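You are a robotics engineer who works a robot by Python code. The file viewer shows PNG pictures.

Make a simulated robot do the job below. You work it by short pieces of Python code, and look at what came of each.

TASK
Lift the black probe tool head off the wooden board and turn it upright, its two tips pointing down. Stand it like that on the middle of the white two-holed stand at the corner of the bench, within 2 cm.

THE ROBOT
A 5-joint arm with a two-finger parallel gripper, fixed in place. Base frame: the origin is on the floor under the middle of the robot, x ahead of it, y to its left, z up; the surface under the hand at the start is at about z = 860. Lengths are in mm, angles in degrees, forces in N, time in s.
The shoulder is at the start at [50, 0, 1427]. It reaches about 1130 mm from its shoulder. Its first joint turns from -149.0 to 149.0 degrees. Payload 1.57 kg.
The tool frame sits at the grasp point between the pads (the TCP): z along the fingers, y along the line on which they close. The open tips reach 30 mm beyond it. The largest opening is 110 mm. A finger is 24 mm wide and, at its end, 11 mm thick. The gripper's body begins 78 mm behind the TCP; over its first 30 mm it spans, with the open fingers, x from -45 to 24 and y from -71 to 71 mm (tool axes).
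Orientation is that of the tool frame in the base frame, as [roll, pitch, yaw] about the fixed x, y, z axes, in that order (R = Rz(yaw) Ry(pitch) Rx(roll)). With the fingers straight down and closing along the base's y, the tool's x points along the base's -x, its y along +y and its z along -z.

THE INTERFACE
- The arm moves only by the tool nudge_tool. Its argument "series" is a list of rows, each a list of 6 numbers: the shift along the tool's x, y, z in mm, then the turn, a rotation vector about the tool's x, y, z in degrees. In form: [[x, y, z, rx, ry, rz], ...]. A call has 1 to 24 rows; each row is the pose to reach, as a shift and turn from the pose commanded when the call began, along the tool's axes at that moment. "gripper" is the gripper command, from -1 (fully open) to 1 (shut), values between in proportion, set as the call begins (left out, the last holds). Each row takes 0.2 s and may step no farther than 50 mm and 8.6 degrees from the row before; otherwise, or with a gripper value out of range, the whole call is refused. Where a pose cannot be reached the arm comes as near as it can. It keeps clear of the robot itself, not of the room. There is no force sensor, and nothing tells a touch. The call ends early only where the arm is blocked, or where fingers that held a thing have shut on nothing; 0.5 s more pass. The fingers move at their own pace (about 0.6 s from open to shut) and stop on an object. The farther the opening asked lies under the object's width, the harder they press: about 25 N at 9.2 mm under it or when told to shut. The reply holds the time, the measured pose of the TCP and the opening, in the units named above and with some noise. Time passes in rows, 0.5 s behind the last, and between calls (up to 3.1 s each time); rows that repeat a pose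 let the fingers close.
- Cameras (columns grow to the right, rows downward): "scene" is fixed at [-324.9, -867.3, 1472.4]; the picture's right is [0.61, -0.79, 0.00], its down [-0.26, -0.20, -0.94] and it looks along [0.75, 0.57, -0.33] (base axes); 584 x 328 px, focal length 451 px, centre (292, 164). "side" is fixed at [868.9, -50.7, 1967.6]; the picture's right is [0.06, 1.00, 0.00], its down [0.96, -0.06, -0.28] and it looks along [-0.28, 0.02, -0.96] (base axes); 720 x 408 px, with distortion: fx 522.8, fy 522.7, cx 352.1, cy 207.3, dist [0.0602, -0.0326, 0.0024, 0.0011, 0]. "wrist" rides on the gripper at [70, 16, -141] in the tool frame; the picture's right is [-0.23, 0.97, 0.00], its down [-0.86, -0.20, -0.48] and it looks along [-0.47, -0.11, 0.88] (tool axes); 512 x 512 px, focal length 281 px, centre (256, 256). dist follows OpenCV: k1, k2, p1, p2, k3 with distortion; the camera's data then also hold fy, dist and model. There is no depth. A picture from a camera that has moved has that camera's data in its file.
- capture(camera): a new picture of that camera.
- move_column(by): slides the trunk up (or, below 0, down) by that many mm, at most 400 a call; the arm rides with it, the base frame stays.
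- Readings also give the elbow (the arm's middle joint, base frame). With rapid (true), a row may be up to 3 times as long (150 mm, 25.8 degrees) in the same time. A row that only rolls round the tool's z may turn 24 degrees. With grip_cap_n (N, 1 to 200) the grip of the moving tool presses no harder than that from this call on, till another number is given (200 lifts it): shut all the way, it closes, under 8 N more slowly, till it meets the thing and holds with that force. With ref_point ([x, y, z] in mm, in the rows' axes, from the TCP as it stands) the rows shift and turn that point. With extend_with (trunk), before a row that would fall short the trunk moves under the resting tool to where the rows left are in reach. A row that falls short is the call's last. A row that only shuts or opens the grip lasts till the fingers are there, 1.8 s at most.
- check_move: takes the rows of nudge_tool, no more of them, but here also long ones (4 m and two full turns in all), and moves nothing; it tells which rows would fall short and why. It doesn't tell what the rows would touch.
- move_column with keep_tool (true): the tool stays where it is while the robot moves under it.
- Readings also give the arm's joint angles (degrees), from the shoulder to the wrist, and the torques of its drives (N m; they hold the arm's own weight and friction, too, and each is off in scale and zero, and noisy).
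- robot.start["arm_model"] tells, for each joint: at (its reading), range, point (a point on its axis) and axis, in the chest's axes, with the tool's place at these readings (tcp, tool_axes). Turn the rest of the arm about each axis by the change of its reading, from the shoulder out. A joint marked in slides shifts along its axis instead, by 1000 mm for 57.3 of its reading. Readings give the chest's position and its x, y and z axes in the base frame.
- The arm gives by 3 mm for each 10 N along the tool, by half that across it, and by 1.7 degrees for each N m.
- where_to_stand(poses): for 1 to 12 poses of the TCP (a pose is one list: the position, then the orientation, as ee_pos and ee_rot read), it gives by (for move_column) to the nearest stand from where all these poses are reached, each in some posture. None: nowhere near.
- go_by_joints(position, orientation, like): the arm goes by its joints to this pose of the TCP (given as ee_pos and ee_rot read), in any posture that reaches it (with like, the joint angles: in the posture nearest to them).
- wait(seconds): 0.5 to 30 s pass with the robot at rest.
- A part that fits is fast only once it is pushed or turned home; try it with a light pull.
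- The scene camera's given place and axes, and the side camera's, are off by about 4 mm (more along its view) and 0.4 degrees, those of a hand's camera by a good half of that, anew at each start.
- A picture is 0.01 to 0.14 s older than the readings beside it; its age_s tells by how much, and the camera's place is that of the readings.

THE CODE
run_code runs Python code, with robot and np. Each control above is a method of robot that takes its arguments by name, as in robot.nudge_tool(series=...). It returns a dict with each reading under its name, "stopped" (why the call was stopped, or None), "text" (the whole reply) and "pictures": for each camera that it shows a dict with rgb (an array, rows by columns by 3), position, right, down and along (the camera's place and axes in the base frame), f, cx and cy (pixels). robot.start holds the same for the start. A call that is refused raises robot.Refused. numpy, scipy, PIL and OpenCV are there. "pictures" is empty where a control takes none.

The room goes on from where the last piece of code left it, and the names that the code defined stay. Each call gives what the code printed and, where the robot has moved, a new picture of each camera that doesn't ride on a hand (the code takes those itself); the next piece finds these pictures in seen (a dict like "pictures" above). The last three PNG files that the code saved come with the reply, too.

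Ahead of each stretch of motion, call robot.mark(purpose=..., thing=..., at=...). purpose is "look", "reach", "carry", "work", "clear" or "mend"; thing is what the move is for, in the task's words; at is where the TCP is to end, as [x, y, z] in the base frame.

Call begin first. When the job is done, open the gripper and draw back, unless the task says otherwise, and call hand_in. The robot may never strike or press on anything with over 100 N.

Request:
begin()

```text
The code runs in /workdir/runs/start0.
time_s: 0.0
ee_pos: [548.0, 402.1, 1188.7]
ee_rot: [180.0, 0.0, 180.0]
gripper_width: 110.0
joint angles: [-38.9, 0.0, 0.0, 6.9, 0.0, -90.0, 38.9]
joint torques: [-0.13, 0.02, 0.06, 0.37, 0.01, 0.0, 0.02]
elbow: [472.2, 338.8, 1428.2]
trunk travel left (down, up): [-922.0, 48.0]
chest position: [0.0, -0.5, 1427.6]
chest axes: [[1.0, 0.0, 0.0], [0.0, 1.0, 0.0], [0.0, 0.0, 1.0]]
at 0 s; pictures: scene, side
```

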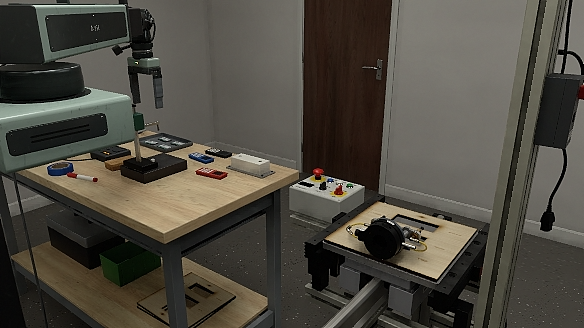

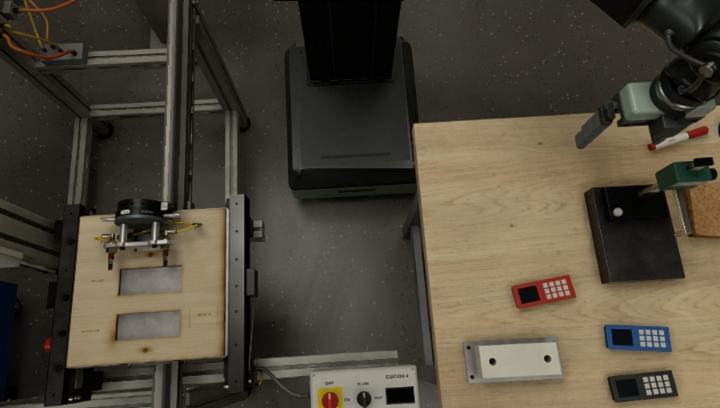

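```python
import json
from PIL import Image
s=robot.start
for k,v in s.items():
    if k not in('pictures',): print(k, v)
for c,p in s['pictures'].items():
    print(c,{k:v for k,v in p.items() if k!='rgb'})
def crop(p,box,sc,name):
    im=Image.fromarray(p['rgb']).crop(box)
    im=im.resize((im.width*sc,im.height*sc),Image.LANCZOS); im.save(name)
crop(s['pictures']['side'],(70,180,230,300),7,'a.png')
crop(s['pictures']['scene'],(320,190,480,300),7,'b.png')
crop(s['pictures']['side'],(440,310,600,400),7,'c.png')
```

```text
stopped None
text time_s: 0.0
ee_pos: [548.0, 402.1, 1188.7]
ee_rot: [180.0, 0.0, 180.0]
gripper_width: 110.0
joint angles: [-38.9, 0.0, 0.0, 6.9, 0.0, -90.0, 38.9]
joint torques: [-0.13, 0.02, 0.06, 0.37, 0.01, 0.0, 0.02]
elbow: [472.2, 338.8, 1428.2]
trunk travel left (down, up): [-922.0, 48.0]
chest position: [0.0, -0.5, 1427.6]
chest axes: [[1.0, 0.0, 0.0], [0.0, 1.0, 0.0], [0.0, 0.0, 1.0]]
time_s 0.0
ee_pos [548.0, 402.1, 1188.7]
ee_rot [180.0, 0.0, 180.0]
gripper_width 110.0
joint angles [-38.9, 0.0, 0.0, 6.9, 0.0, -90.0, 38.9]
joint torques [-0.13, 0.02, 0.06, 0.37, 0.01, 0.0, 0.02]
elbow [472.2, 338.8, 1428.2]
trunk travel left (down, up) [-922.0, 48.0]
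chest position [0.0, -0.5, 1427.6]
chest axes [[1.0, 0.0, 0.0], [0.0, 1.0, 0.0], [0.0, 0.0, 1.0]]
arm_model {'at': [-38.91, 0.01, 0.0, 6.92, 0.0, -90.0, 38.9], 'range': [[-147.0, 147.0], [0.0, 0.0], [0.0, 0.0], [0.0, 22.0], [-164.0, 164.0], [-115.0, 115.0], [-172.0, 172.0]], 'point': [[50.0, -0.1, -109.8], [50.0, -0.1, 0.2], [361.2, 251.2, 0.2], [470.8, 339.6, 0.2], [470.8, 339.6, 0.2], [548.6, 402.4, 0.2], [548.6, 402.4, -64.8]], 'axis': [[0.0, 0.0, -1.0], [0.0, 0.0, 0.0], [0.0, 0.0, 0.0], [0.7782, 0.6281, 0.0001], [0.7782, 0.6281, 0.0001], [0.6281, -0.7782, 0.0], [0.0001, 0.0, -1.0]], 'slides': [False, False, False, True, False, False, False], 'tcp': [548.6, 402.4, -237.8], 'tool_axes': [[-1.0, -0.0001, -0.0001], [-0.0001, 1.0, 0.0], [0.0001, 0.0, -1.0]]}
scene {'position': array([-324.9, -867.3, 1472.4]), 'right': array([ 0.6083, -0.7937,  0.    ]), 'down': array([-0.2603, -0.1995, -0.9447]), 'along': array([ 0.7498,  0.5747, -0.3279]), 'f': 450.6, 'cx': 292.0, 'cy': 164.0, 'age_s': 0.064}
wrist {'position': array([ 478.9,  417.9, 1330.4]), 'right': array([0.2281, 0.9737, 0.0018]), 'down': array([ 0.8541, -0.2009,  0.4796]), 'along': array([ 0.4674, -0.1079, -0.8775]), 'f': 281.3, 'cx': 256.0, 'cy': 256.0, 'age_s': 0.025}
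side {'position': array([ 868.9,  -50.7, 1967.6]), 'right': array([0.0636, 0.998 , 0.    ]), 'down': array([ 0.9583, -0.061 , -0.2793]), 'along': array([-0.2787,  0.0178, -0.9602]), 'f': 522.8, 'cx': 352.1, 'cy': 207.3, 'fy': 522.7, 'dist': array([ 0.0602, -0.0326,  0.0024,  0.0011,  0.    ]), 'model': 'radial', 'age_s': 0.057}
at 0 s; pictures: a.png, b.png, c.png
```

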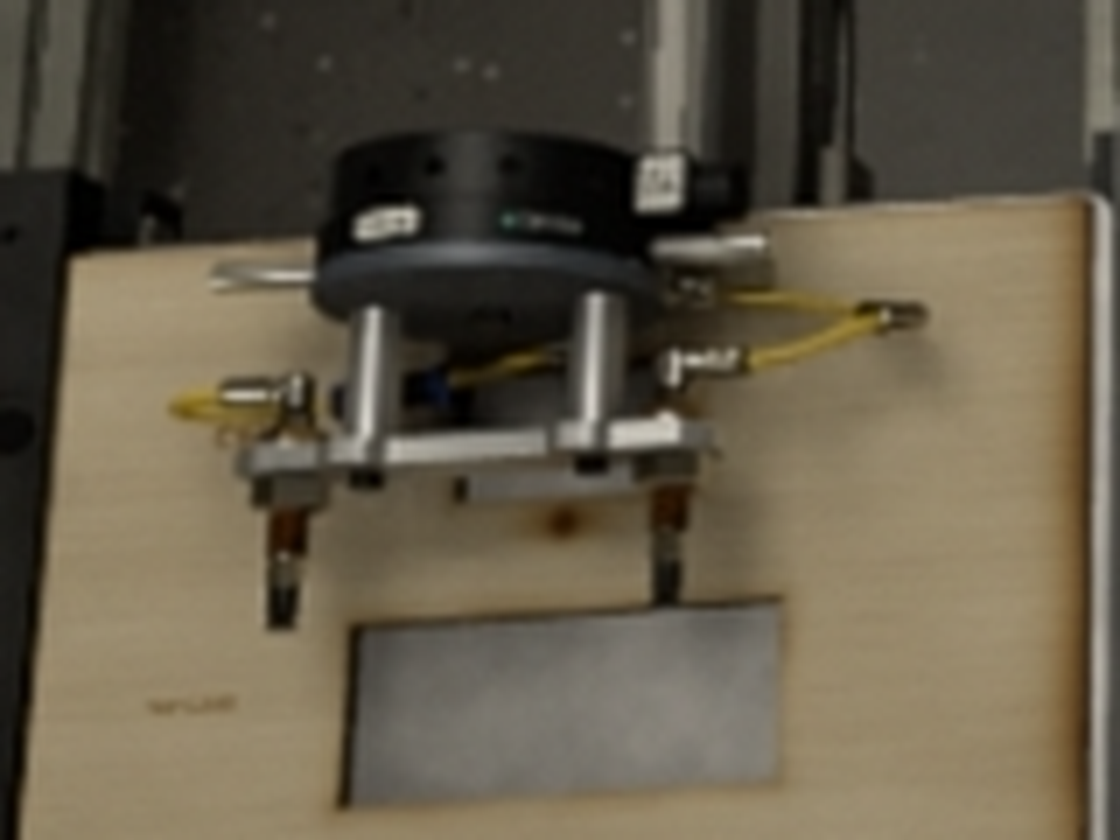

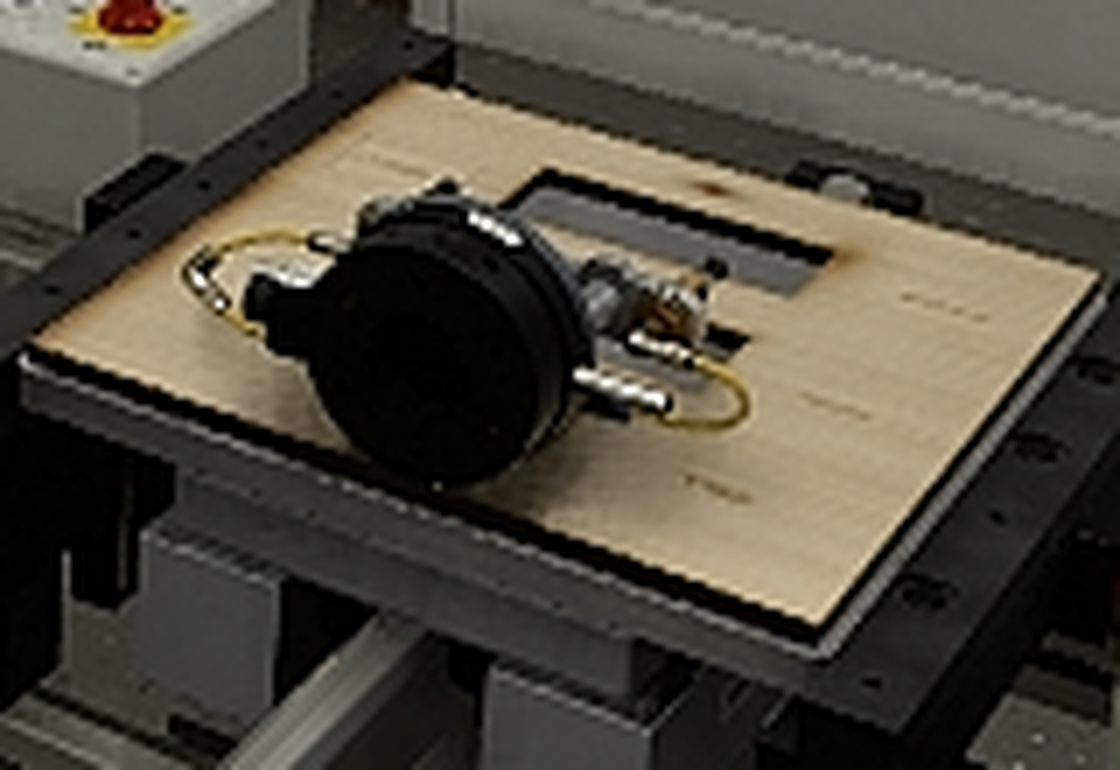

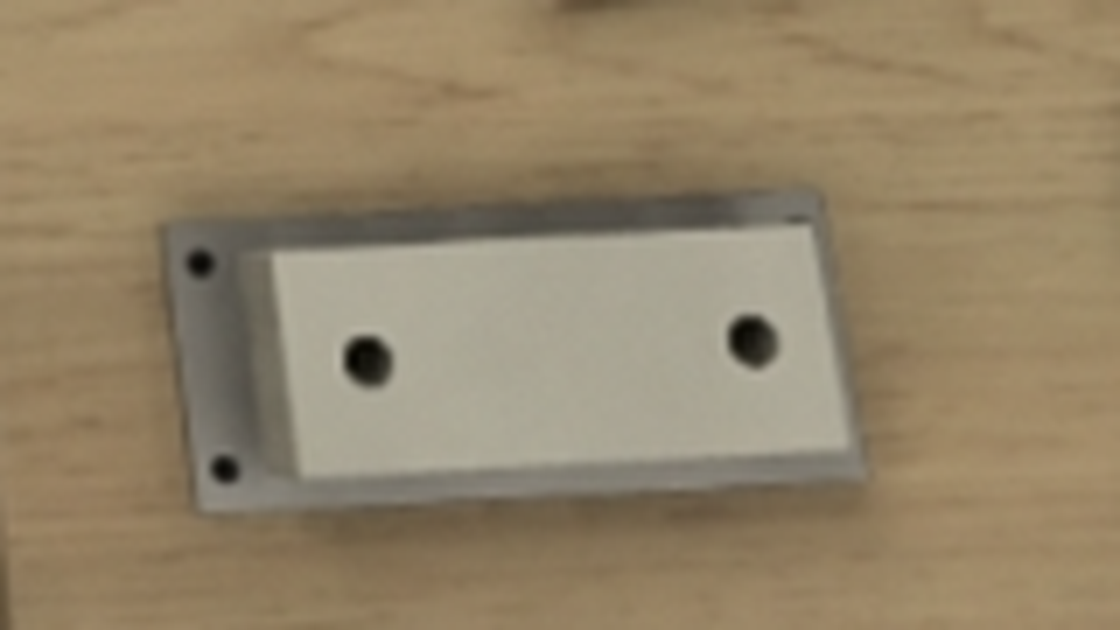

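```python
import cv2
from scipy.spatial.transform import Rotation as Rot
def ray(p,u,v):
    if 'dist' in p:
        K=np.array([[p['f'],0,p['cx']],[0,p['fy'],p['cy']],[0,0,1]])
        x,y=cv2.undistortPoints(np.array([[[u,v]]],float),K,np.array(p['dist']))[0,0]
    else:
        x,y=(u-p['cx'])/p['f'],(v-p['cy'])/p['f']
    d=np.array(p['along'])+x*np.array(p['right'])+y*np.array(p['down'])
    return np.array(p['position'],float),d/np.linalg.norm(d)
def proj(p,X):
    X=np.atleast_2d(X)-p['position']
    x=X@p['right']/(X@p['along']); y=X@p['down']/(X@p['along'])
    if 'dist' in p:
        k1,k2,p1,p2,k3=p['dist']; r2=x*x+y*y; g=1+k1*r2+k2*r2**2+k3*r2**3
        x,y=x*g+2*p1*x*y+p2*(r2+2*x*x), y*g+p1*(r2+2*y*y)+2*p2*x*y
    return np.c_[p['cx']+p['f']*x,p['cy']+p.get('fy',p['f'])*y]
def onz(p,u,v,z):
    o,d=ray(p,u,v); return o+d*(z-o[2])/d[2]
def tri(*obs):
    A=np.zeros((3,3));b=np.zeros(3);rs=[ray(*o) for o in obs]
    for o,d in rs:
        M=np.eye(3)-np.outer(d,d);A+=M;b+=M@o
    X=np.linalg.solve(A,b)
    return X.round(1),[round(float(np.linalg.norm(np.cross(X-o,d))),1) for o,d in rs]
def cap(c,n=1):
    ps=[robot.capture(camera=c)['pictures'][c] for i in range(n)]
    p=dict(ps[-1]); p['rgb']=np.mean([q['rgb'] for q in ps],0).round().astype(np.uint8)
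    for k in('position','right','down','along'): p[k]=np.mean([q[k] for q in ps],0)
    return p
SC=cap('scene',8);SD=cap('side',8);W0=cap('wrist',2)
def crop(p,box,sc,name,g=1.0):
    a=(255*(p['rgb']/255.)**g).astype(np.uint8)
    im=Image.fromarray(a).crop(box)
    im=im.resize((im.width*sc,im.height*sc),Image.BICUBIC); im.save(name)
crop(SC,(340,200,440,275),12,'a.png',0.55)
crop(SC,(215,135,305,195),12,'b.png')
crop(W0,(0,0,512,512),2,'c.png')
print(robot.capture(camera='side')['text'])
```

```text
taken
at 0 s; pictures: a.png, b.png, c.png
```

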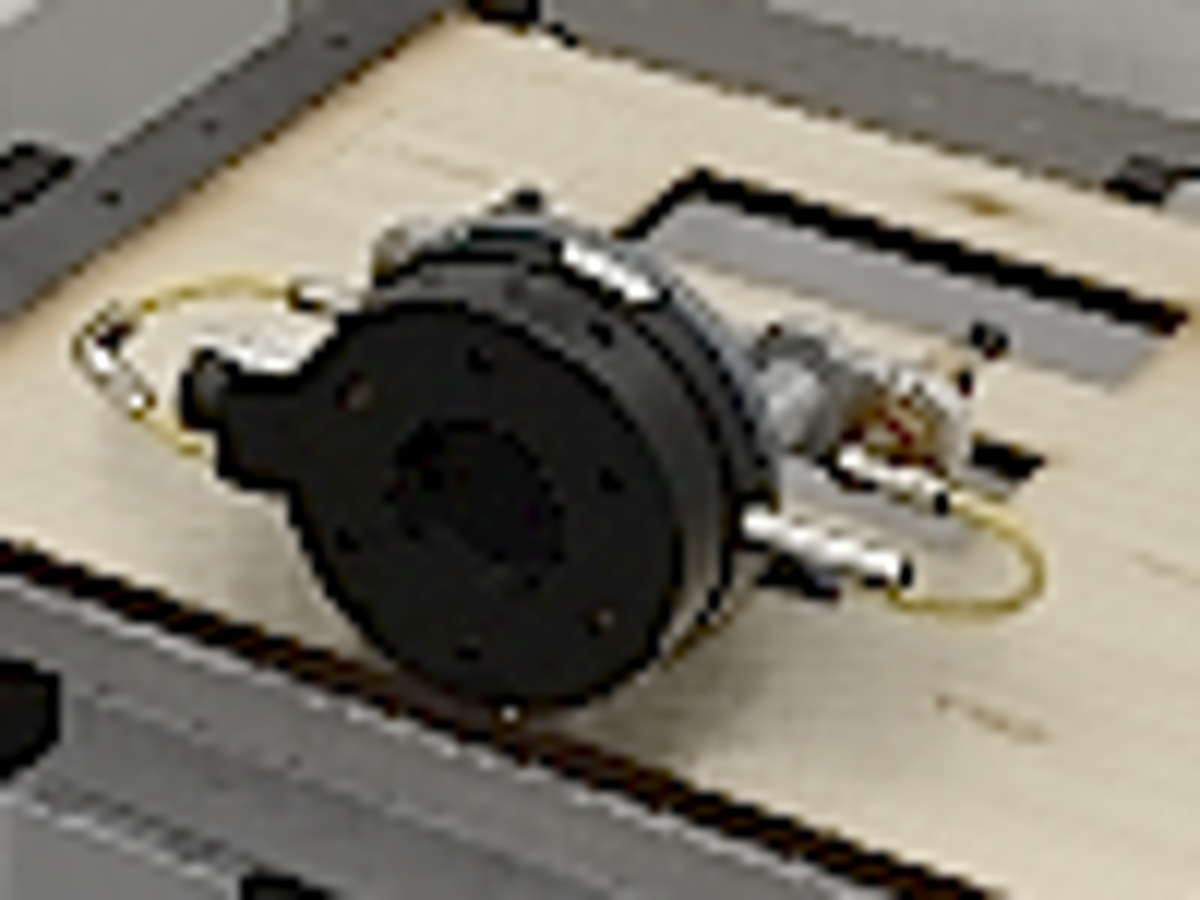

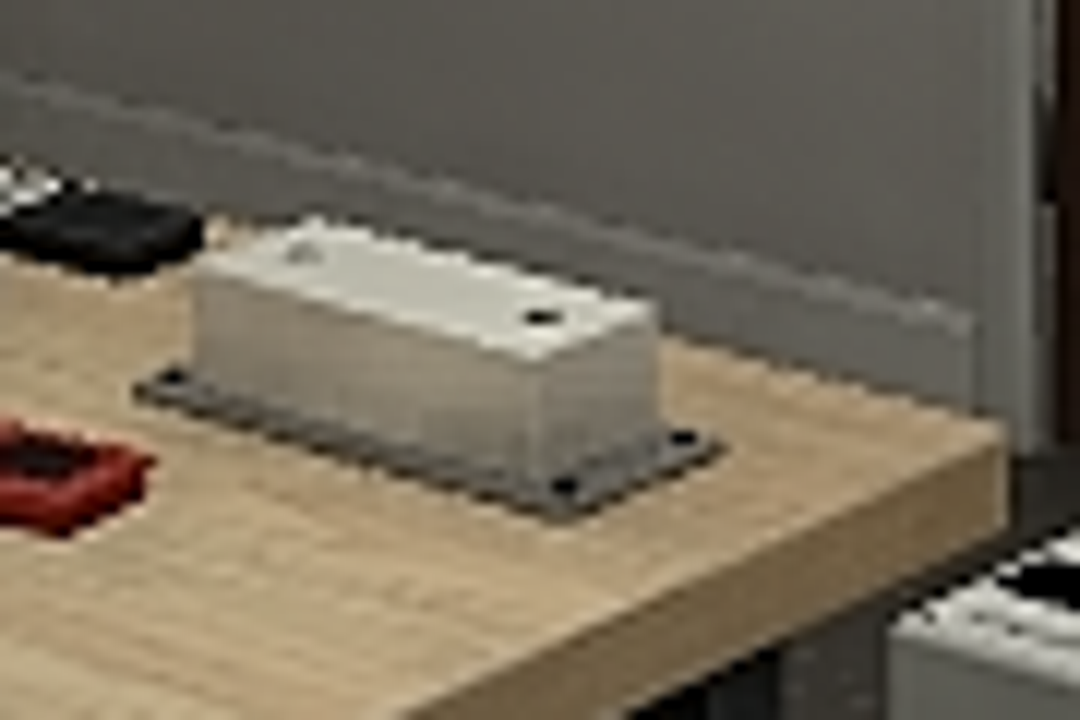

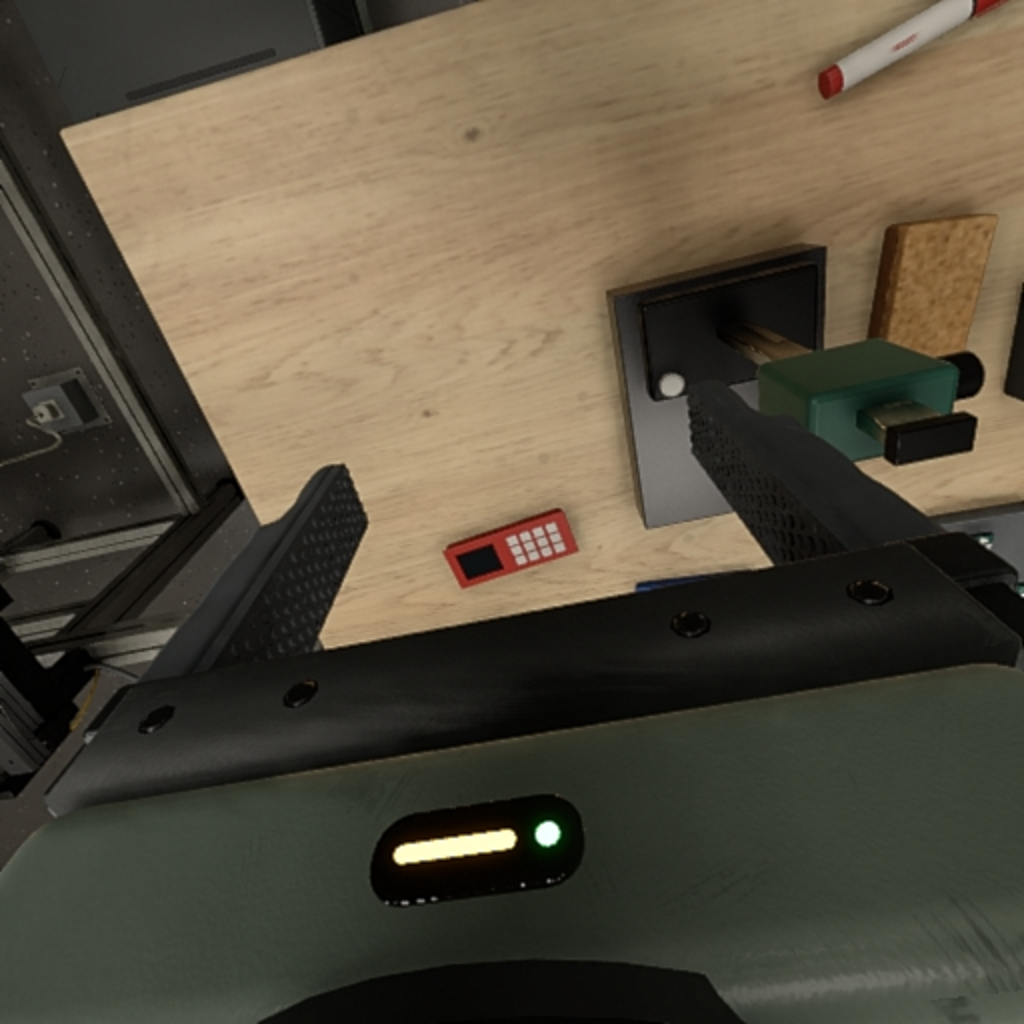

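```python
def sc(x,y,x0=340,y0=200,k=12): return (SC,x0+x/k,y0+y/k)
def sd(x,y,x0=70,y0=180,k=7): return (SD,x0+x/k,y0+y/k)
print('hole1',tri(sc(541,317,215,135),sd(368,361,440,310)))
print('hole2',tri(sc(303,252,215,135),sd(753,341,440,310)))
for a,b in [((537,358),(272,252)),((657,303),(302,477)),((318,221),(850,448)),((195,262),(810,226))]:
    print('stand',tri(sc(*a,215,135),sd(*b,440,310)))
print('screw',tri(sc(565,485,215,135),sd(200,263,440,310)),tri(sc(683,437,215,135),sd(225,469,440,310)))
print('board',tri(sc(28,345,320,190,7),sd(1090,198)),tri(sc(815,628,320,190,7),sd(72,257)))
print('board',tri(sc(410,80,320,190,7),(SD,223.5,357)),tri(sc(1097,270,320,190,7),(SD,66.5,367)))
print('tipL',tri(sc(992,338),sd(282,625)),'tipR',tri(sc(527,198),sd(667,600)))
print('pin',tri(sc(905,572),sd(212,277)))
print('label',tri(sc(610,272),sd(386,223)))
print('bench',tri((SC,163.5,233),(SD,414,124)),tri((SC,163.5,233),(SD,414,124),(W0,31,66)))
crop(SD,(88,192,208,276),10,'a.png',0.6)
crop(SC,(0,0,584,328),3,'b.png',0.7)
crop(SD,(0,0,720,408),2,'c.png',0.7)
```

```text
hole1 (array([887.1, 215.3, 920.4]), [0.7, 0.7])
hole2 (array([887.5, 319.2, 921.3]), [0.7, 0.7])
stand (array([858.1, 192.8, 919.7]), [1.7, 1.7])
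stand (array([915.9, 192.4, 922.2]), [1.3, 1.3])
stand (array([916.2, 340.1, 920.7]), [1.0, 1.0])
stand (array([858.6, 340. , 921.3]), [0.7, 0.7])
screw (array([858.9, 182. , 879.7]), [0.8, 0.8]) (array([914.5, 181.2, 879.7]), [1.3, 1.3])
board (array([ 547.4, -299.5,  906. ]), [2.9, 2.9]) (array([ 545.1, -598.6,  905.8]), [2.1, 2.1])
board (array([ 847.5, -301.3,  907.3]), [3.0, 3.0]) (array([ 843.2, -597.2,  908.4]), [2.2, 2.2])
tipL (array([ 670.1, -509.9,  953. ]), [3.6, 3.6]) tipR (array([ 670.6, -404.3,  954.2]), [3.0, 3.0])
pin (array([ 568.4, -535.2,  953.1]), [2.5, 2.5])
label (array([ 569.2, -469.6,  996.3]), [3.1, 3.1])
bench (array([361.6, 122.3, 867.3]), [2.3, 2.3]) (array([363.3, 124.6, 864.9]), [2.0, 4.2, 3.2])
at 0 s; pictures: a.png, b.png, c.png
```

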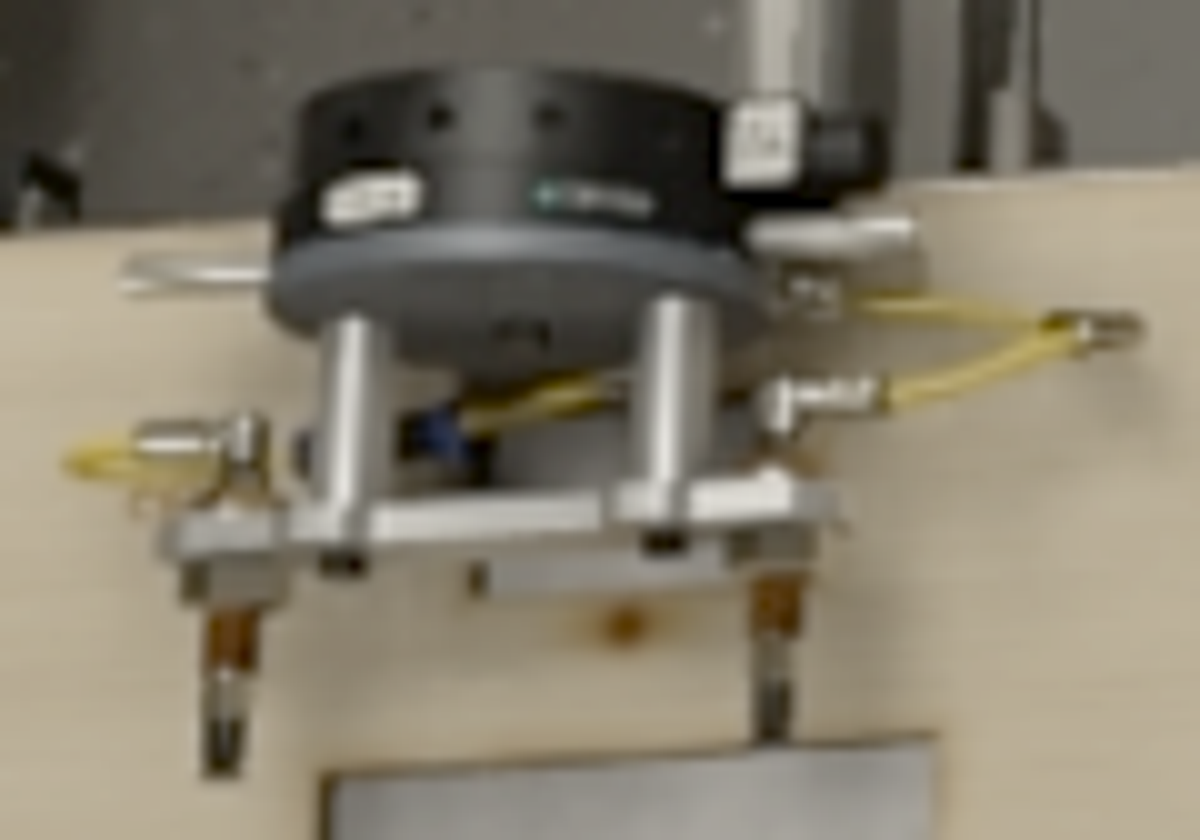

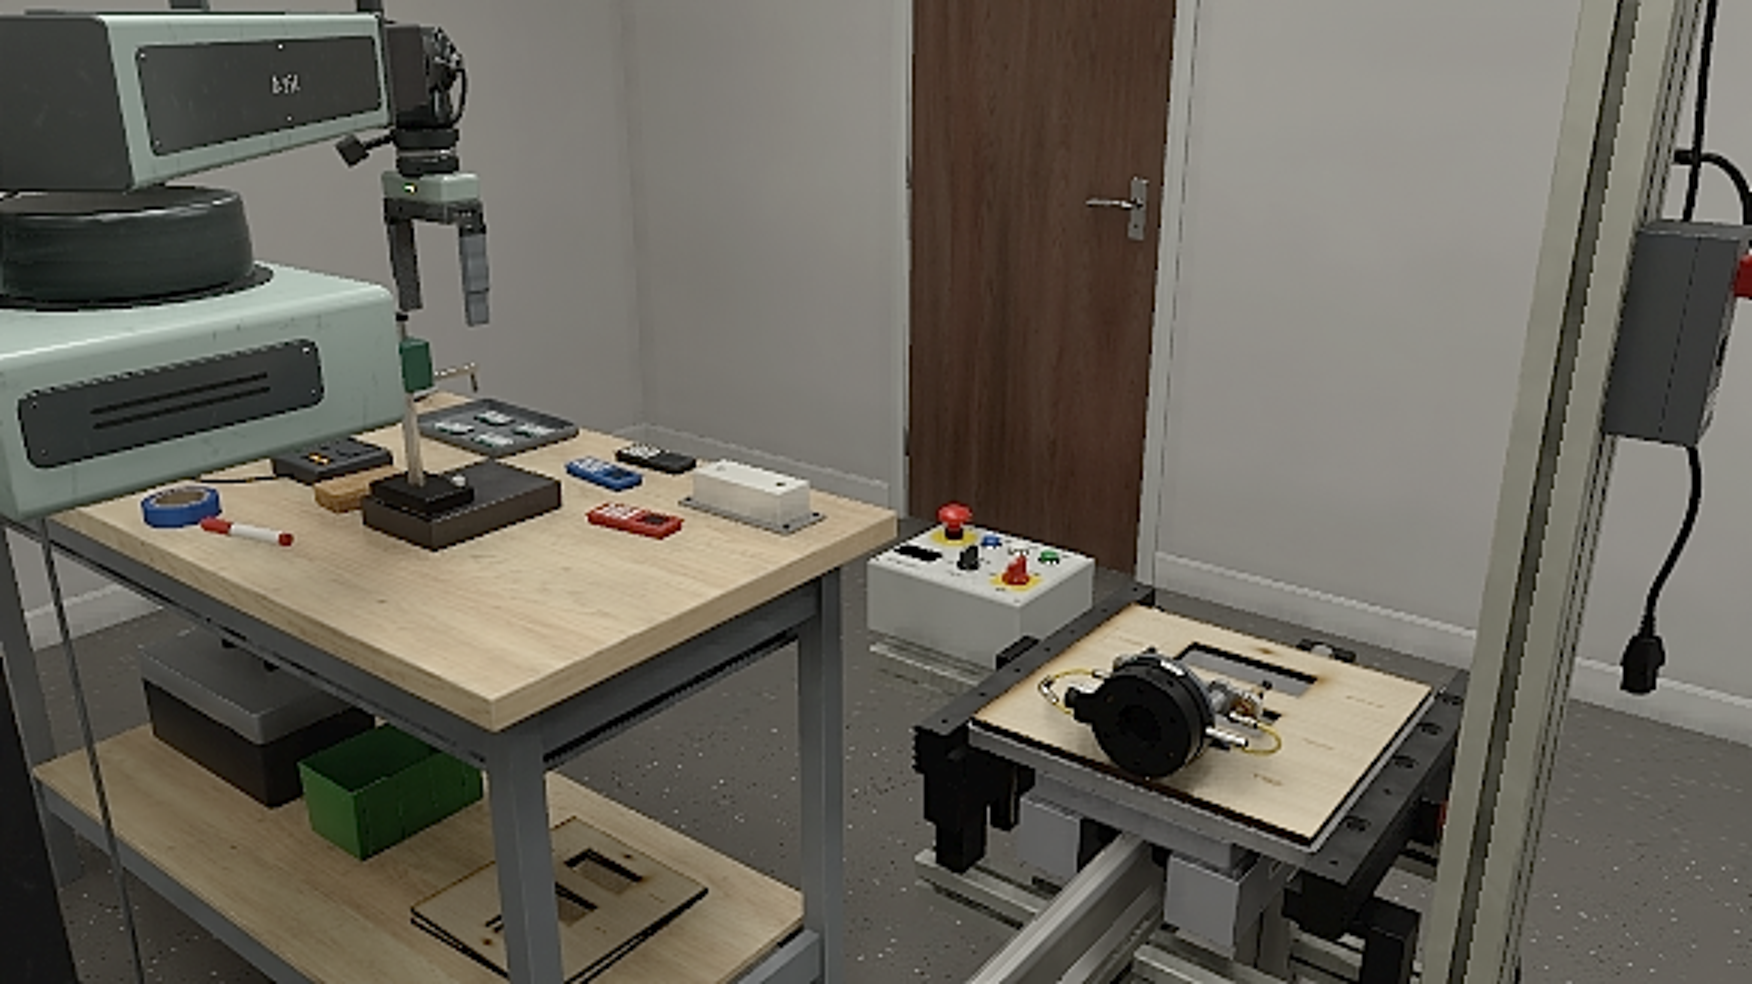

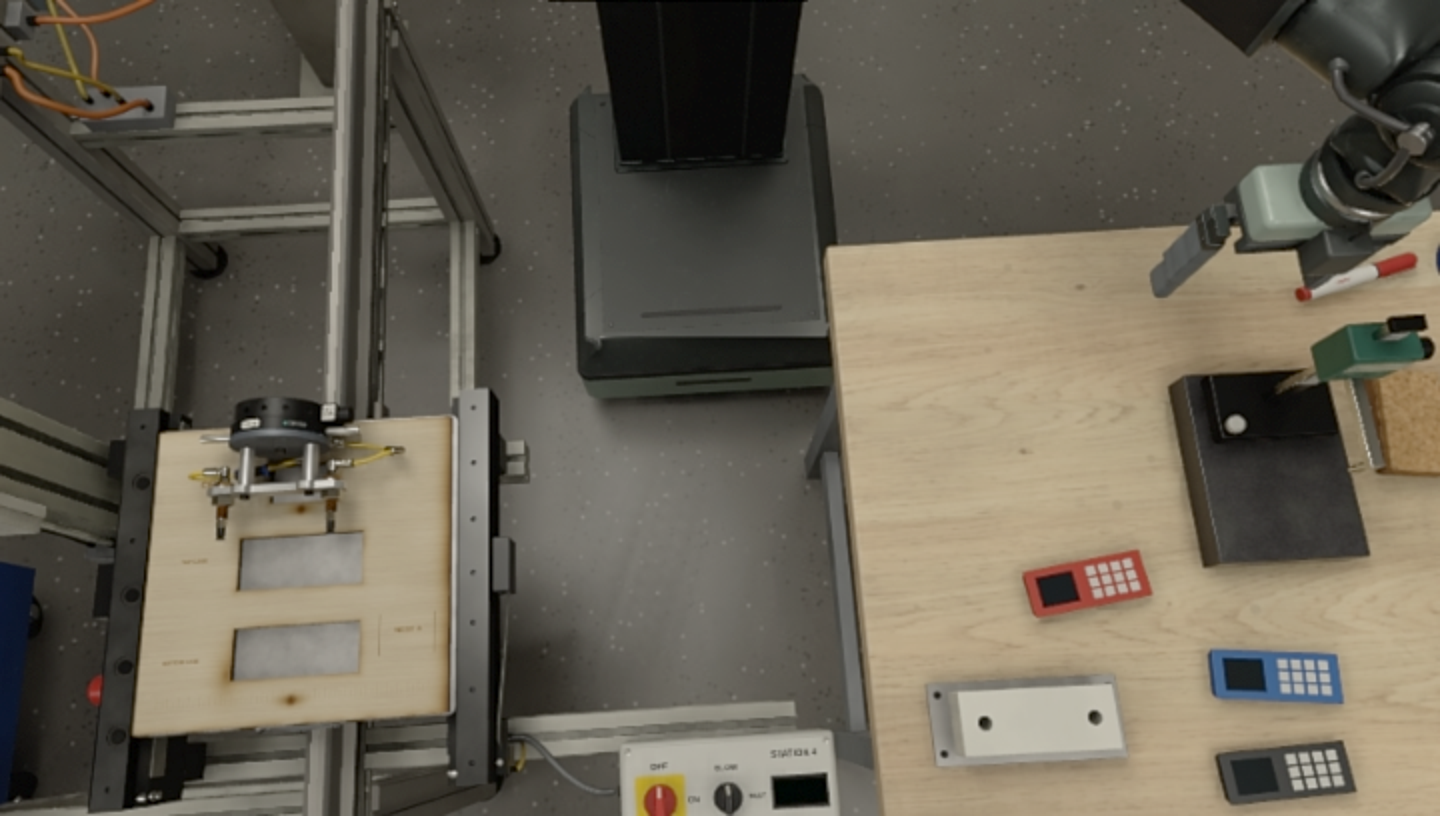

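```python
def Rm(rpy): return Rot.from_euler('xyz',rpy,degrees=True).as_matrix()
def rpy(R): return Rot.from_matrix(R).as_euler('xyz',degrees=True)
cmdP=np.array(s['ee_pos'],float); cmdR=Rm(s['ee_rot'])
def rows(poses,P=None,R=None):
    P=cmdP if P is None else P; R=cmdR if R is None else R
    return [list(map(float,np.r_[R.T@(np.array(p)-P),Rot.from_matrix(R.T@r).as_rotvec(degrees=True)])) for p,r in poses]
RG=np.array([[0,1,0],[1,0,0],[0,0,-1.]]).T
RP=np.array([[0,-1,0],[0,0,-1],[1,0,0.]]).T
print(rpy(RG),rpy(RP))
for z in (1188.7,1160,1100,970):
    print(z,robot.check_move(series=rows([([562,-457,z],RG)]))['text'])
print(robot.where_to_stand(poses=[[562,-457,970,*rpy(RG)]])['text'])
print(robot.where_to_stand(poses=[[867,267,990,*rpy(RP)]])['text'])
print(robot.where_to_stand(poses=[[562,-457,970,*rpy(RG)],[867,267,1060,*rpy(RP)]])['text'])
def ony(p,u,v,y):
    o,d=ray(p,u,v); return o+d*(y-o[1])/d[1]
for y in(-120,-150,-180): print(ony(SC,395/3,295/3,y),ony(SC,400/3,420/3,y),ony(SC,20/3,515/3,y))
print('gauge top',tri((SC,402/3,316/3),(SD,1406/2,323/2)))
for n,(x,y,z) in dict(backtop=(490,68,995),fronttop=(490,255,997),stL=(355,330,953),stR=(675,310,953),barback=(490,503,965),barfront=(490,535,965),nutL=(232,603,953),nutR=(775,568,953),brL=(230,668,953),tipL=(222,775,953),tipR=(772,740,953),pinL=(122,277,953),pinR=(915,232,953)).items():
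    print(n,onz(SD,88+x/10,192+y/10,z).round(1))
```

```text
[180.   0.  90.] [-90.   0. -90.]
1188.7 would fall short: row 1 (row 1: joint 2 at its end (1 is at the shoulder); short by 597.0 mm and 63.0 degrees; another posture of the arm reaches the last pose; with extend_with the robot looks for a place from which the rows are in reach)
1160 would fall short: row 1 (row 1: the arm can't take that pose from this posture; short by 763.0 mm and 80.0 degrees; no clear posture reaches the last pose from here; with extend_with the robot looks for a place from which the rows are in reach)
1100 would fall short: row 1 (row 1: the arm can't take that pose from this posture; short by 840.0 mm and 88.0 degrees; no clear posture reaches the last pose from here; with extend_with the robot looks for a place from which the rows are in reach)
970 would fall short: row 1 (row 1: the arm can't take that pose from this posture; short by 881.0 mm and 89.0 degrees; no clear posture reaches the last pose from here; with extend_with the robot looks for a place from which the rows are in reach)
by: None
by: None
by: None
[ 156.85165295 -120.         1311.98630914] [ 149.90850715 -120.         1232.53365   ] [ -74.26156318 -120.         1233.03754532]
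[ 137.51196396 -150.         1318.42603981] [ 130.84754741 -150.         1242.16296955] [ -84.32332298 -150.         1242.64663623]
[ 118.17227496 -180.         1324.86577047] [ 111.78658767 -180.         1251.7922891 ] [ -94.38508279 -180.         1252.25572715]
gauge top (array([ 589. ,  544. , 1144.8]), [2.0, 2.0])
backtop [ 542.7 -446.3  995. ]
fronttop [ 580.9 -443.5  997. ]
stL [ 581.6 -486.9  953. ]
stR [ 581.6 -424.5  953. ]
barback [ 621.6 -453.8  965. ]
barfront [ 627.9 -453.5  965. ]
nutL [ 635.2 -507.1  953. ]
nutR [ 635.4 -402.8  953. ]
brL [ 648.1 -506.6  953. ]
tipL [ 669.1 -506.6  953. ]
tipR [ 669.5 -402.1  953. ]
pinL [ 567.6 -533.   953. ]
pinR [ 568.6 -377.8  953. ]
at 0 s; pictures: scene, side
```

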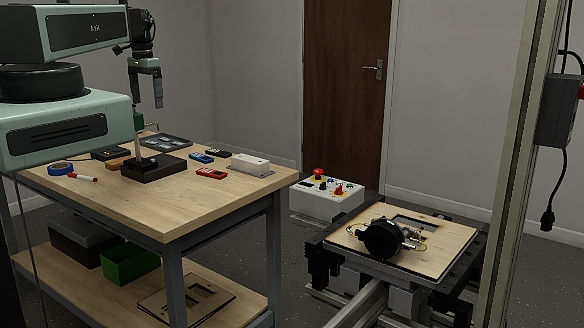

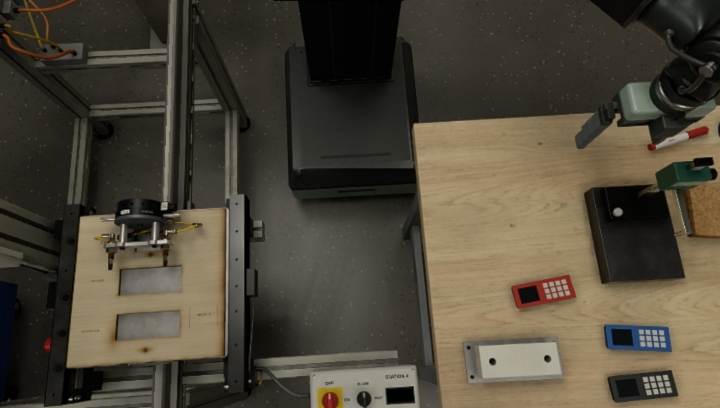

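```python
AM=s['arm_model']
def fk(q,cz=1427.6,cy=-0.5):
    P=np.array(AM['tcp'],float);R=np.array(AM['tool_axes'],float).T
    for i in range(6,-1,-1):
        ax=np.array(AM['axis'][i]);d=q[i]-AM['at'][i]
        if not ax.any(): continue
        ax=ax/np.linalg.norm(ax)
        if AM['slides'][i]: P=P+ax*d*1000/57.3
        else:
            r=Rot.from_rotvec(ax*d,degrees=True).as_matrix();pt=np.array(AM['point'][i])
            P=pt+r@(P-pt);R=r@R
    return P+[0,cy,cz],Rot.from_matrix(R).as_matrix()
from scipy.optimize import least_squares
def Q(x): return [x[0],0,0,x[1],x[2],x[3],x[4]]
def ik(P,R,x0):
    def f(x):
        p,r=fk(Q(x),x[5]);return np.r_[p-P,3*Rot.from_matrix(R.T@r).as_rotvec(degrees=True)]
    r=least_squares(f,x0);return r.x
x0=ik(cmdP,cmdR,[-38.9,6.9,0,-90,38.9,1427]);print(x0)
xg=ik(np.array([562,-457,1188.7]),RG,[41,8,0,-90,48,1427]);print(xg)
xp=ik(np.array([867,267,990]),RP,[-24,8,-90,-24,0,990]);print(xp)
for dz in(2,5,10,20,30,50,100,-10,-30):
    print(dz,robot.check_move(series=[[0,0,dz,0,0,0]])['text'])
path=[fk(Q(x),x[5]) for x in np.linspace(x0,xg,25)[1:]]
print(robot.check_move(series=rows(path))['text'])
print(np.linalg.norm(np.diff([p for p,r in path],axis=0),axis=1))
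for z in (968.7,969.8,988.7,989.8,1089.8):print(z,robot.where_to_stand(poses=[[562,-457,z,*rpy(RG)]])['text'])
```

```text
[-3.89562978e+01  6.90152043e+00  3.59833648e-03 -9.00044587e+01
  3.89520279e+01  1.42650003e+03]
[ 4.17176698e+01  9.50533550e+00  3.59836861e-03 -9.00044587e+01
  4.82780603e+01  1.42649549e+03]
[-2.48058206e+01  6.75215354e+00 -8.99790253e+01 -2.48022086e+01
 -2.33719099e-02  9.89799163e+02]
2 every row is in reach
5 would fall short: row 1 (row 1: the arm can't take that pose from this posture; short by 5.0 mm and 0.0 degrees; no clear posture reaches the last pose from here; with extend_with the robot looks for a place from which the rows are in reach)
10 would fall short: row 1 (row 1: the arm can't take that pose from this posture; short by 10.0 mm and 0.0 degrees; no clear posture reaches the last pose from here; with extend_with the robot looks for a place from which the rows are in reach)
20 would fall short: row 1 (row 1: the arm can't take that pose from this posture; short by 20.0 mm and 0.0 degrees; no clear posture reaches the last pose from here; with extend_with the robot looks for a place from which the rows are in reach)
30 would fall short: row 1 (row 1: the arm can't take that pose from this posture; short by 30.0 mm and 0.0 degrees; no clear posture reaches the last pose from here; with extend_with the robot looks for a place from which the rows are in reach)
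50 would fall short: row 1 (row 1: the arm can't take that pose from this posture; short by 49.0 mm and 0.0 degrees; the last pose is in reach with the trunk moved by -50.0 mm; with extend_with the robot looks for a place from which the rows are in reach)
100 would fall short: row 1 (row 1: the arm can't take that pose from this posture; short by 99.0 mm and 0.0 degrees; the last pose is in reach with the trunk moved by -100.0 mm; with extend_with the robot looks for a place from which the rows are in reach)
-10 would fall short: row 1 (row 1: the arm can't take that pose from this posture; short by 10.0 mm and 0.0 degrees; no clear posture reaches the last pose from here; with extend_with the robot looks for a place from which the rows are in reach)
-30 would fall short: row 1 (row 1: the arm can't take that pose from this posture; short by 30.0 mm and 0.0 degrees; no clear posture reaches the last pose from here; with extend_with the robot looks for a place from which the rows are in reach)
would fall short: row 16 (row 16: the arm can't take that pose from this posture; short by 10.0 mm and 1.0 degrees; another posture of the arm reaches the last pose; with extend_with the robot looks for a place from which the rows are in reach)
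[37.78231316 37.89324482 38.00417733 38.11511069 38.22604489 38.33697991
 38.44791576 38.55885243 38.6697899  38.78072818 38.89166725 39.00260711
 39.11354776 39.22448918 39.33543137 39.44637432 39.55731803 39.66826249
 39.77920769 39.89015363 40.00110031 40.1120477  40.22299582]
968.7 by: None
969.8 by: None
988.7 by: -200.0
989.8 by: -200.0
1089.8 by: -100.0
at 0 s; pictures: scene, side
```

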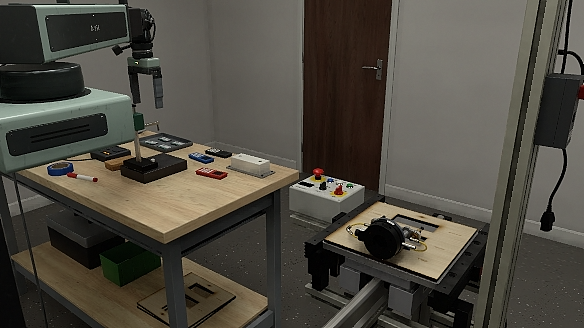

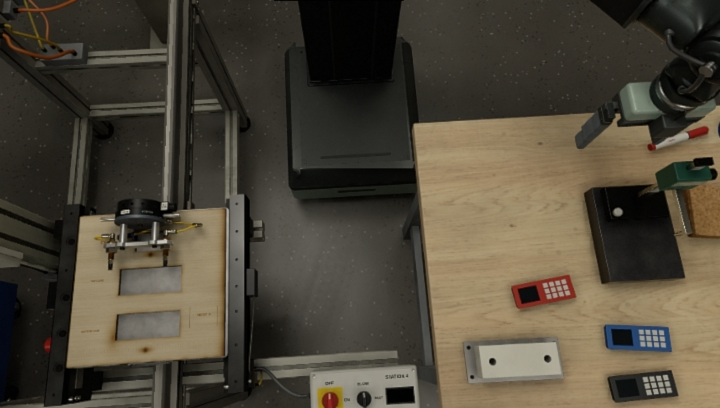

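```python
print(np.round(rows(path),1))
for dz in(-4,-2,-1,0,1,2,4):
    pp=[(p+[0,0,dz*(i+1)/24],r) for i,(p,r) in enumerate(path)]
    print(dz,robot.check_move(series=rows(pp))['text'])
for n in (12,16,20,22):
    pp=[fk(Q(x),x[5]) for x in np.linspace(x0,xg,n+1)[1:]]
    print(n,robot.check_move(series=rows(pp))['text'])
```

```text
[[ -24.3  -28.8   -0.    -0.    -0.     3.8]
 [ -46.9  -59.    -0.    -0.    -0.     7.5]
 [ -67.8  -90.7   -0.    -0.    -0.    11.3]
 [ -86.8 -123.6   -0.    -0.    -0.    15. ]
 [-103.9 -157.6   -0.    -0.    -0.    18.8]
 [-119.1 -192.7   -0.    -0.    -0.    22.5]
 [-132.1 -228.8   -0.    -0.    -0.    26.3]
 [-143.1 -265.6   -0.    -0.    -0.    30. ]
 [-151.9 -303.2   -0.    -0.    -0.    33.8]
 [-158.5 -341.3   -0.    -0.    -0.    37.5]
 [-162.9 -379.8   -0.    -0.    -0.    41.3]
 [-165.  -418.6   -0.    -0.    -0.    45. ]
 [-164.8 -457.6   -0.    -0.    -0.    48.8]
 [-162.3 -496.7   -0.    -0.    -0.    52.5]
 [-157.5 -535.6   -0.    -0.    -0.    56.3]
 [-150.4 -574.3   -0.    -0.    -0.    60. ]
 [-141.  -612.6   -0.    -0.    -0.    63.8]
 [-129.4 -650.4   -0.    -0.    -0.    67.5]
 [-115.5 -687.6   -0.    -0.    -0.    71.3]
 [ -99.4 -724.    -0.    -0.    -0.    75. ]
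 [ -81.2 -759.4   -0.    -0.    -0.    78.8]
 [ -60.8 -793.9   -0.    -0.    -0.    82.5]
 [ -38.4 -827.1   -0.    -0.    -0.    86.3]
 [ -14.  -859.1   -0.     0.    -0.    90. ]]
-4 would fall short: row 20 (row 20: the arm can't take that pose from this posture; short by 10.0 mm and 1.0 degrees; no clear posture reaches the last pose from here; with extend_with the robot looks for a place from which the rows are in reach)
-2 every row is in reach
-1 every row is in reach
0 would fall short: row 16 (row 16: the arm can't take that pose from this posture; short by 10.0 mm and 1.0 degrees; another posture of the arm reaches the last pose; with extend_with the robot looks for a place from which the rows are in reach)
1 would fall short: row 16, 17, 18, 19, 21 (row 16: the arm can't take that pose from this posture; short by 30.0 mm and 3.0 degrees; another posture of the arm reaches the last pose; with extend_with the robot looks for a place from which the rows are in reach)
2 would fall short: row 14, 15, 16, 17, 18, 19, 21, 22, 23, 24 (row 14: the arm can't take that pose from this posture; short by 19.0 mm and 2.0 degrees; no clear posture reaches the last pose from here; with extend_with the robot looks for a place from which the rows are in reach)
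4 would fall short: row 13, 14, 15, 16, 17, 18, 19, 20, 21, 22, 23, 24 (row 13: the arm can't take that pose from this posture; short by 20.0 mm and 2.0 degrees; no clear posture reaches the last pose from here; with extend_with the robot looks for a place from which the rows are in reach)
12 would fall short: row 8 (row 8: the arm can't take that pose from this posture; short by 10.0 mm and 1.0 degrees; another posture of the arm reaches the last pose; with extend_with the robot looks for a place from which the rows are in reach)
16 every row is in reach
20 would fall short: row 16 (row 16: the arm can't take that pose from this posture; short by 25.0 mm and 2.0 degrees; another posture of the arm reaches the last pose; with extend_with the robot looks for a place from which the rows are in reach)
22 would fall short: row 16 (row 16: the arm can't take that pose from this posture; short by 11.0 mm and 1.0 degrees; another posture of the arm reaches the last pose; with extend_with the robot looks for a place from which the rows are in reach)
at 0 s; pictures: scene, side
```

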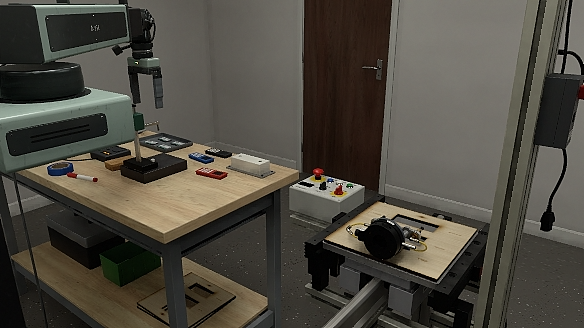

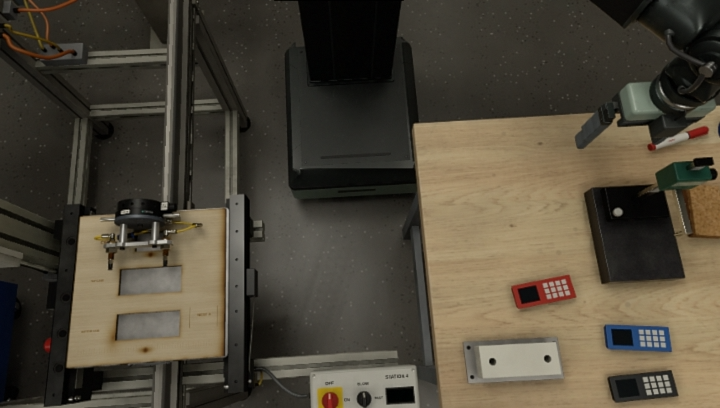

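```python
def ease(n,a=3):
    w=np.minimum(1,np.minimum((np.arange(n)+1)/(a+.5),(n-np.arange(n))/(a+.5)));return np.cumsum(w)/w.sum()
xg=ik(np.array([562,-455.5,1188.7]),RG,xg)
path=[]
for t in ease(24):
    x=x0+(xg-x0)*t;p,r=fk(Q(x),x[5]);path.append((p+[0,0,-1.5*t],r))
print(np.linalg.norm(np.diff([p for p,r in path],axis=0),axis=1).max())
ck=robot.check_move(series=rows(path))['text'];print(ck)
if ck.startswith('every'):
    robot.mark(purpose='reach',thing='black probe tool head',at=[562,-455.5,965])
    r=robot.nudge_tool(series=rows(path),gripper=-0.055);print(r['text'])
    cmdP,cmdR=path[-1]
    W1=cap('wrist',6);crop(W1,(0,0,512,512),2,'a.png',0.7)
    print({k:v for k,v in W1.items() if k!='rgb'})
```

```text
44.689455606851716
every row is in reach
time_s: 2.7
ee_pos: [706.6, 49.9, 1188.0]
ee_rot: [180.0, 0.2, 141.4]
gripper_width: 57.8
joint angles: [-4.3, 0.0, 0.0, 7.9, 0.0, -89.9, 42.9]
joint torques: [-0.08, 0.03, 0.04, -0.22, -0.08, 0.06, 0.05]
elbow: [606.2, 41.2, 1428.3]
out of reach, approached as far as the arm can: row 11 (row 11: the arm can't take that pose from this posture; short by 23.0 mm and 2.0 degrees)
joints allow a turn about the tool's z of: [130.0, -210.0]
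trunk travel left (down, up): [-922.0, 48.0]
chest position: [0.0, -0.2, 1427.6]
chest axes: [[1.0, 0.0, -0.0001], [0.0, 1.0, -0.0003], [0.0001, 0.0003, 1.0]]
{'position': array([ 661. ,  106.4, 1329.7]), 'right': array([0.7851, 0.6193, 0.001 ]), 'down': array([ 0.5431, -0.6894,  0.4793]), 'along': array([ 0.2976, -0.3757, -0.8777]), 'f': 281.3, 'cx': 256.0, 'cy': 256.0, 'age_s': 0.038}
at 3 s; pictures: scene, side, a.png
```

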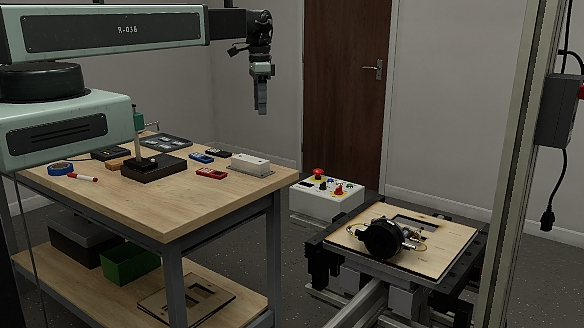

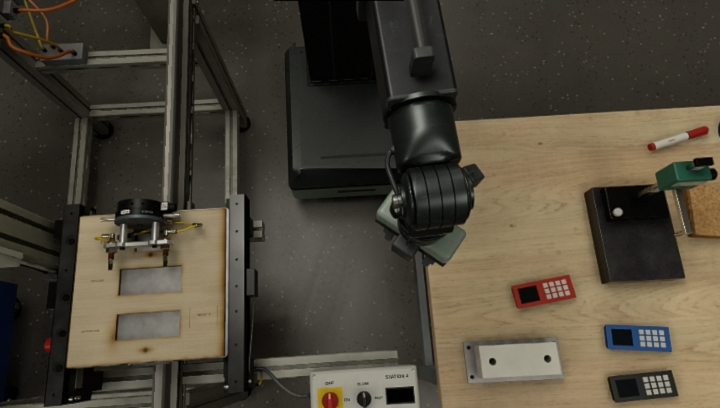

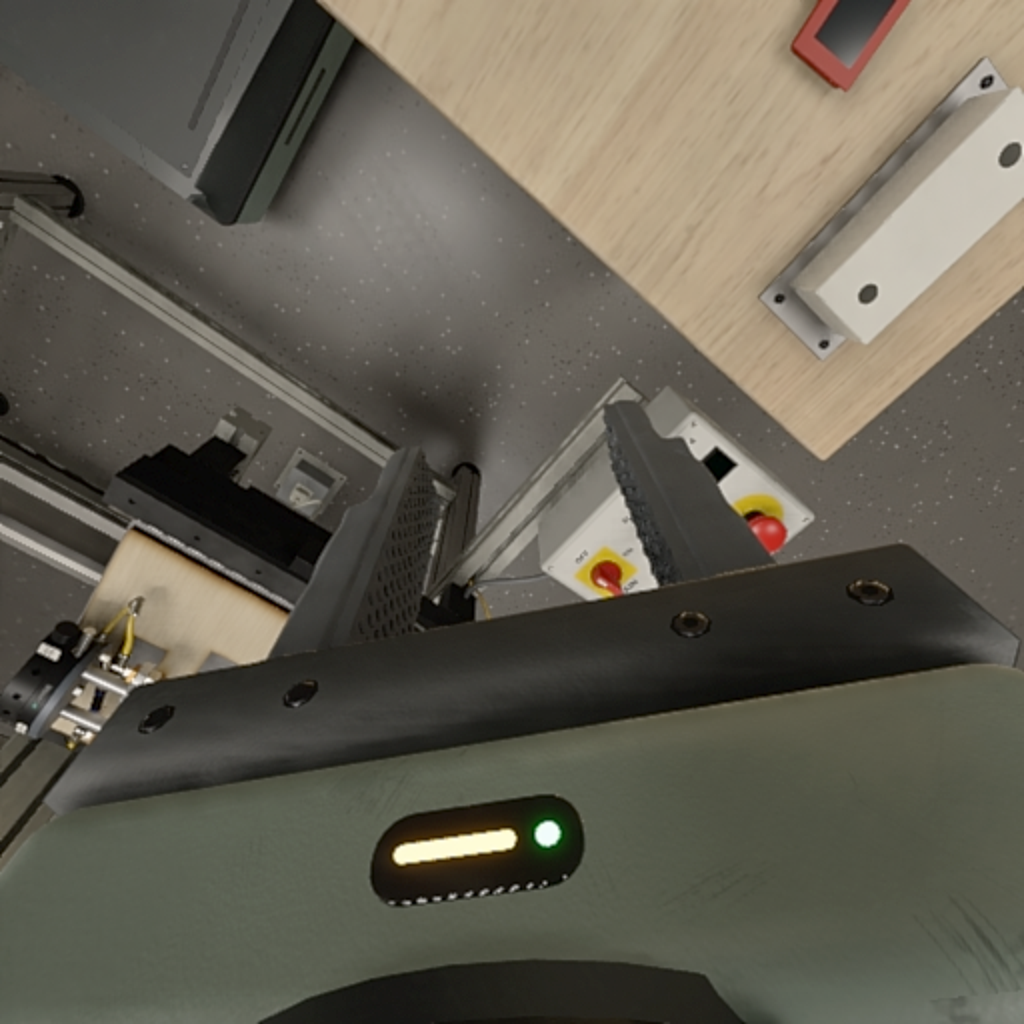

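```python
print('hole1',tri((W1,868/2,293.5/2),sd(368,361,440,310)),tri((W1,868/2,293.5/2),sd(368,361,440,310),sc(541,317,215,135)))
print('hole2',tri((W1,1010/2,154.5/2),sd(753,341,440,310)),tri((W1,1010/2,154.5/2),sd(753,341,440,310),sc(303,252,215,135)))
for z in(910,915,920):print(onz(W1,868/2,293.5/2,z),onz(W1,1010/2,154.5/2,z))
SD1=cap('side',6);SC1=cap('scene',6);r1=r
robot.mark(purpose='reach',thing='black probe tool head',at=[562,-455.5,965])
try:
    r=robot.go_by_joints(position=[562,-455.5,1189.3],orientation=[180,0,90],like=[float(v) for v in Q(xg)]);print(r['text'])
    W2=cap('wrist',6);crop(W2,(0,0,512,512),2,'a.png',0.7)
    print({k:v for k,v in W2.items() if k!='rgb'})
except robot.Refused as e: print(e)
```

```text
hole1 (array([886.8, 216.3, 918.3]), [0.1, 0.1]) (array([886.7, 215.5, 920.1]), [0.9, 0.4, 1.1])
hole2 (array([887.4, 320.8, 916.5]), [0.8, 0.8]) (array([886.7, 318.7, 920.9]), [1.6, 1.2, 1.1])
[891.32084905 218.47800689 910.        ] [891.0116569  323.30989273 910.        ]
[888.57697427 217.14279118 915.        ] [888.27146561 320.72578631 915.        ]
[885.83309949 215.80757546 920.        ] [885.53127432 318.1416799  920.        ]
time_s: 5.2
ee_pos: [561.2, -456.5, 1189.2]
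ee_rot: [-179.9, 0.0, 90.2]
gripper_width: 57.8
joint angles: [41.7, 0.0, 0.0, 9.5, 0.0, -90.1, 48.2]
joint torques: [-0.19, 0.04, 0.06, -0.11, -0.08, 0.11, 0.05]
elbow: [487.0, -388.6, 1426.1]
trunk travel left (down, up): [-922.0, 48.0]
chest position: [0.0, -0.4, 1427.6]
chest axes: [[1.0, 0.0, -0.0001], [0.0, 1.0, -0.0001], [0.0001, 0.0001, 1.0]]
{'position': array([ 577.5, -385.5, 1329.8]), 'right': array([ 0.9747, -0.2235, -0.0025]), 'down': array([-0.195 , -0.8561,  0.4786]), 'along': array([-0.1091, -0.466 , -0.878 ]), 'f': 281.3, 'cx': 256.0, 'cy': 256.0, 'age_s': 0.026}
at 5 s; pictures: scene, side, a.png
```

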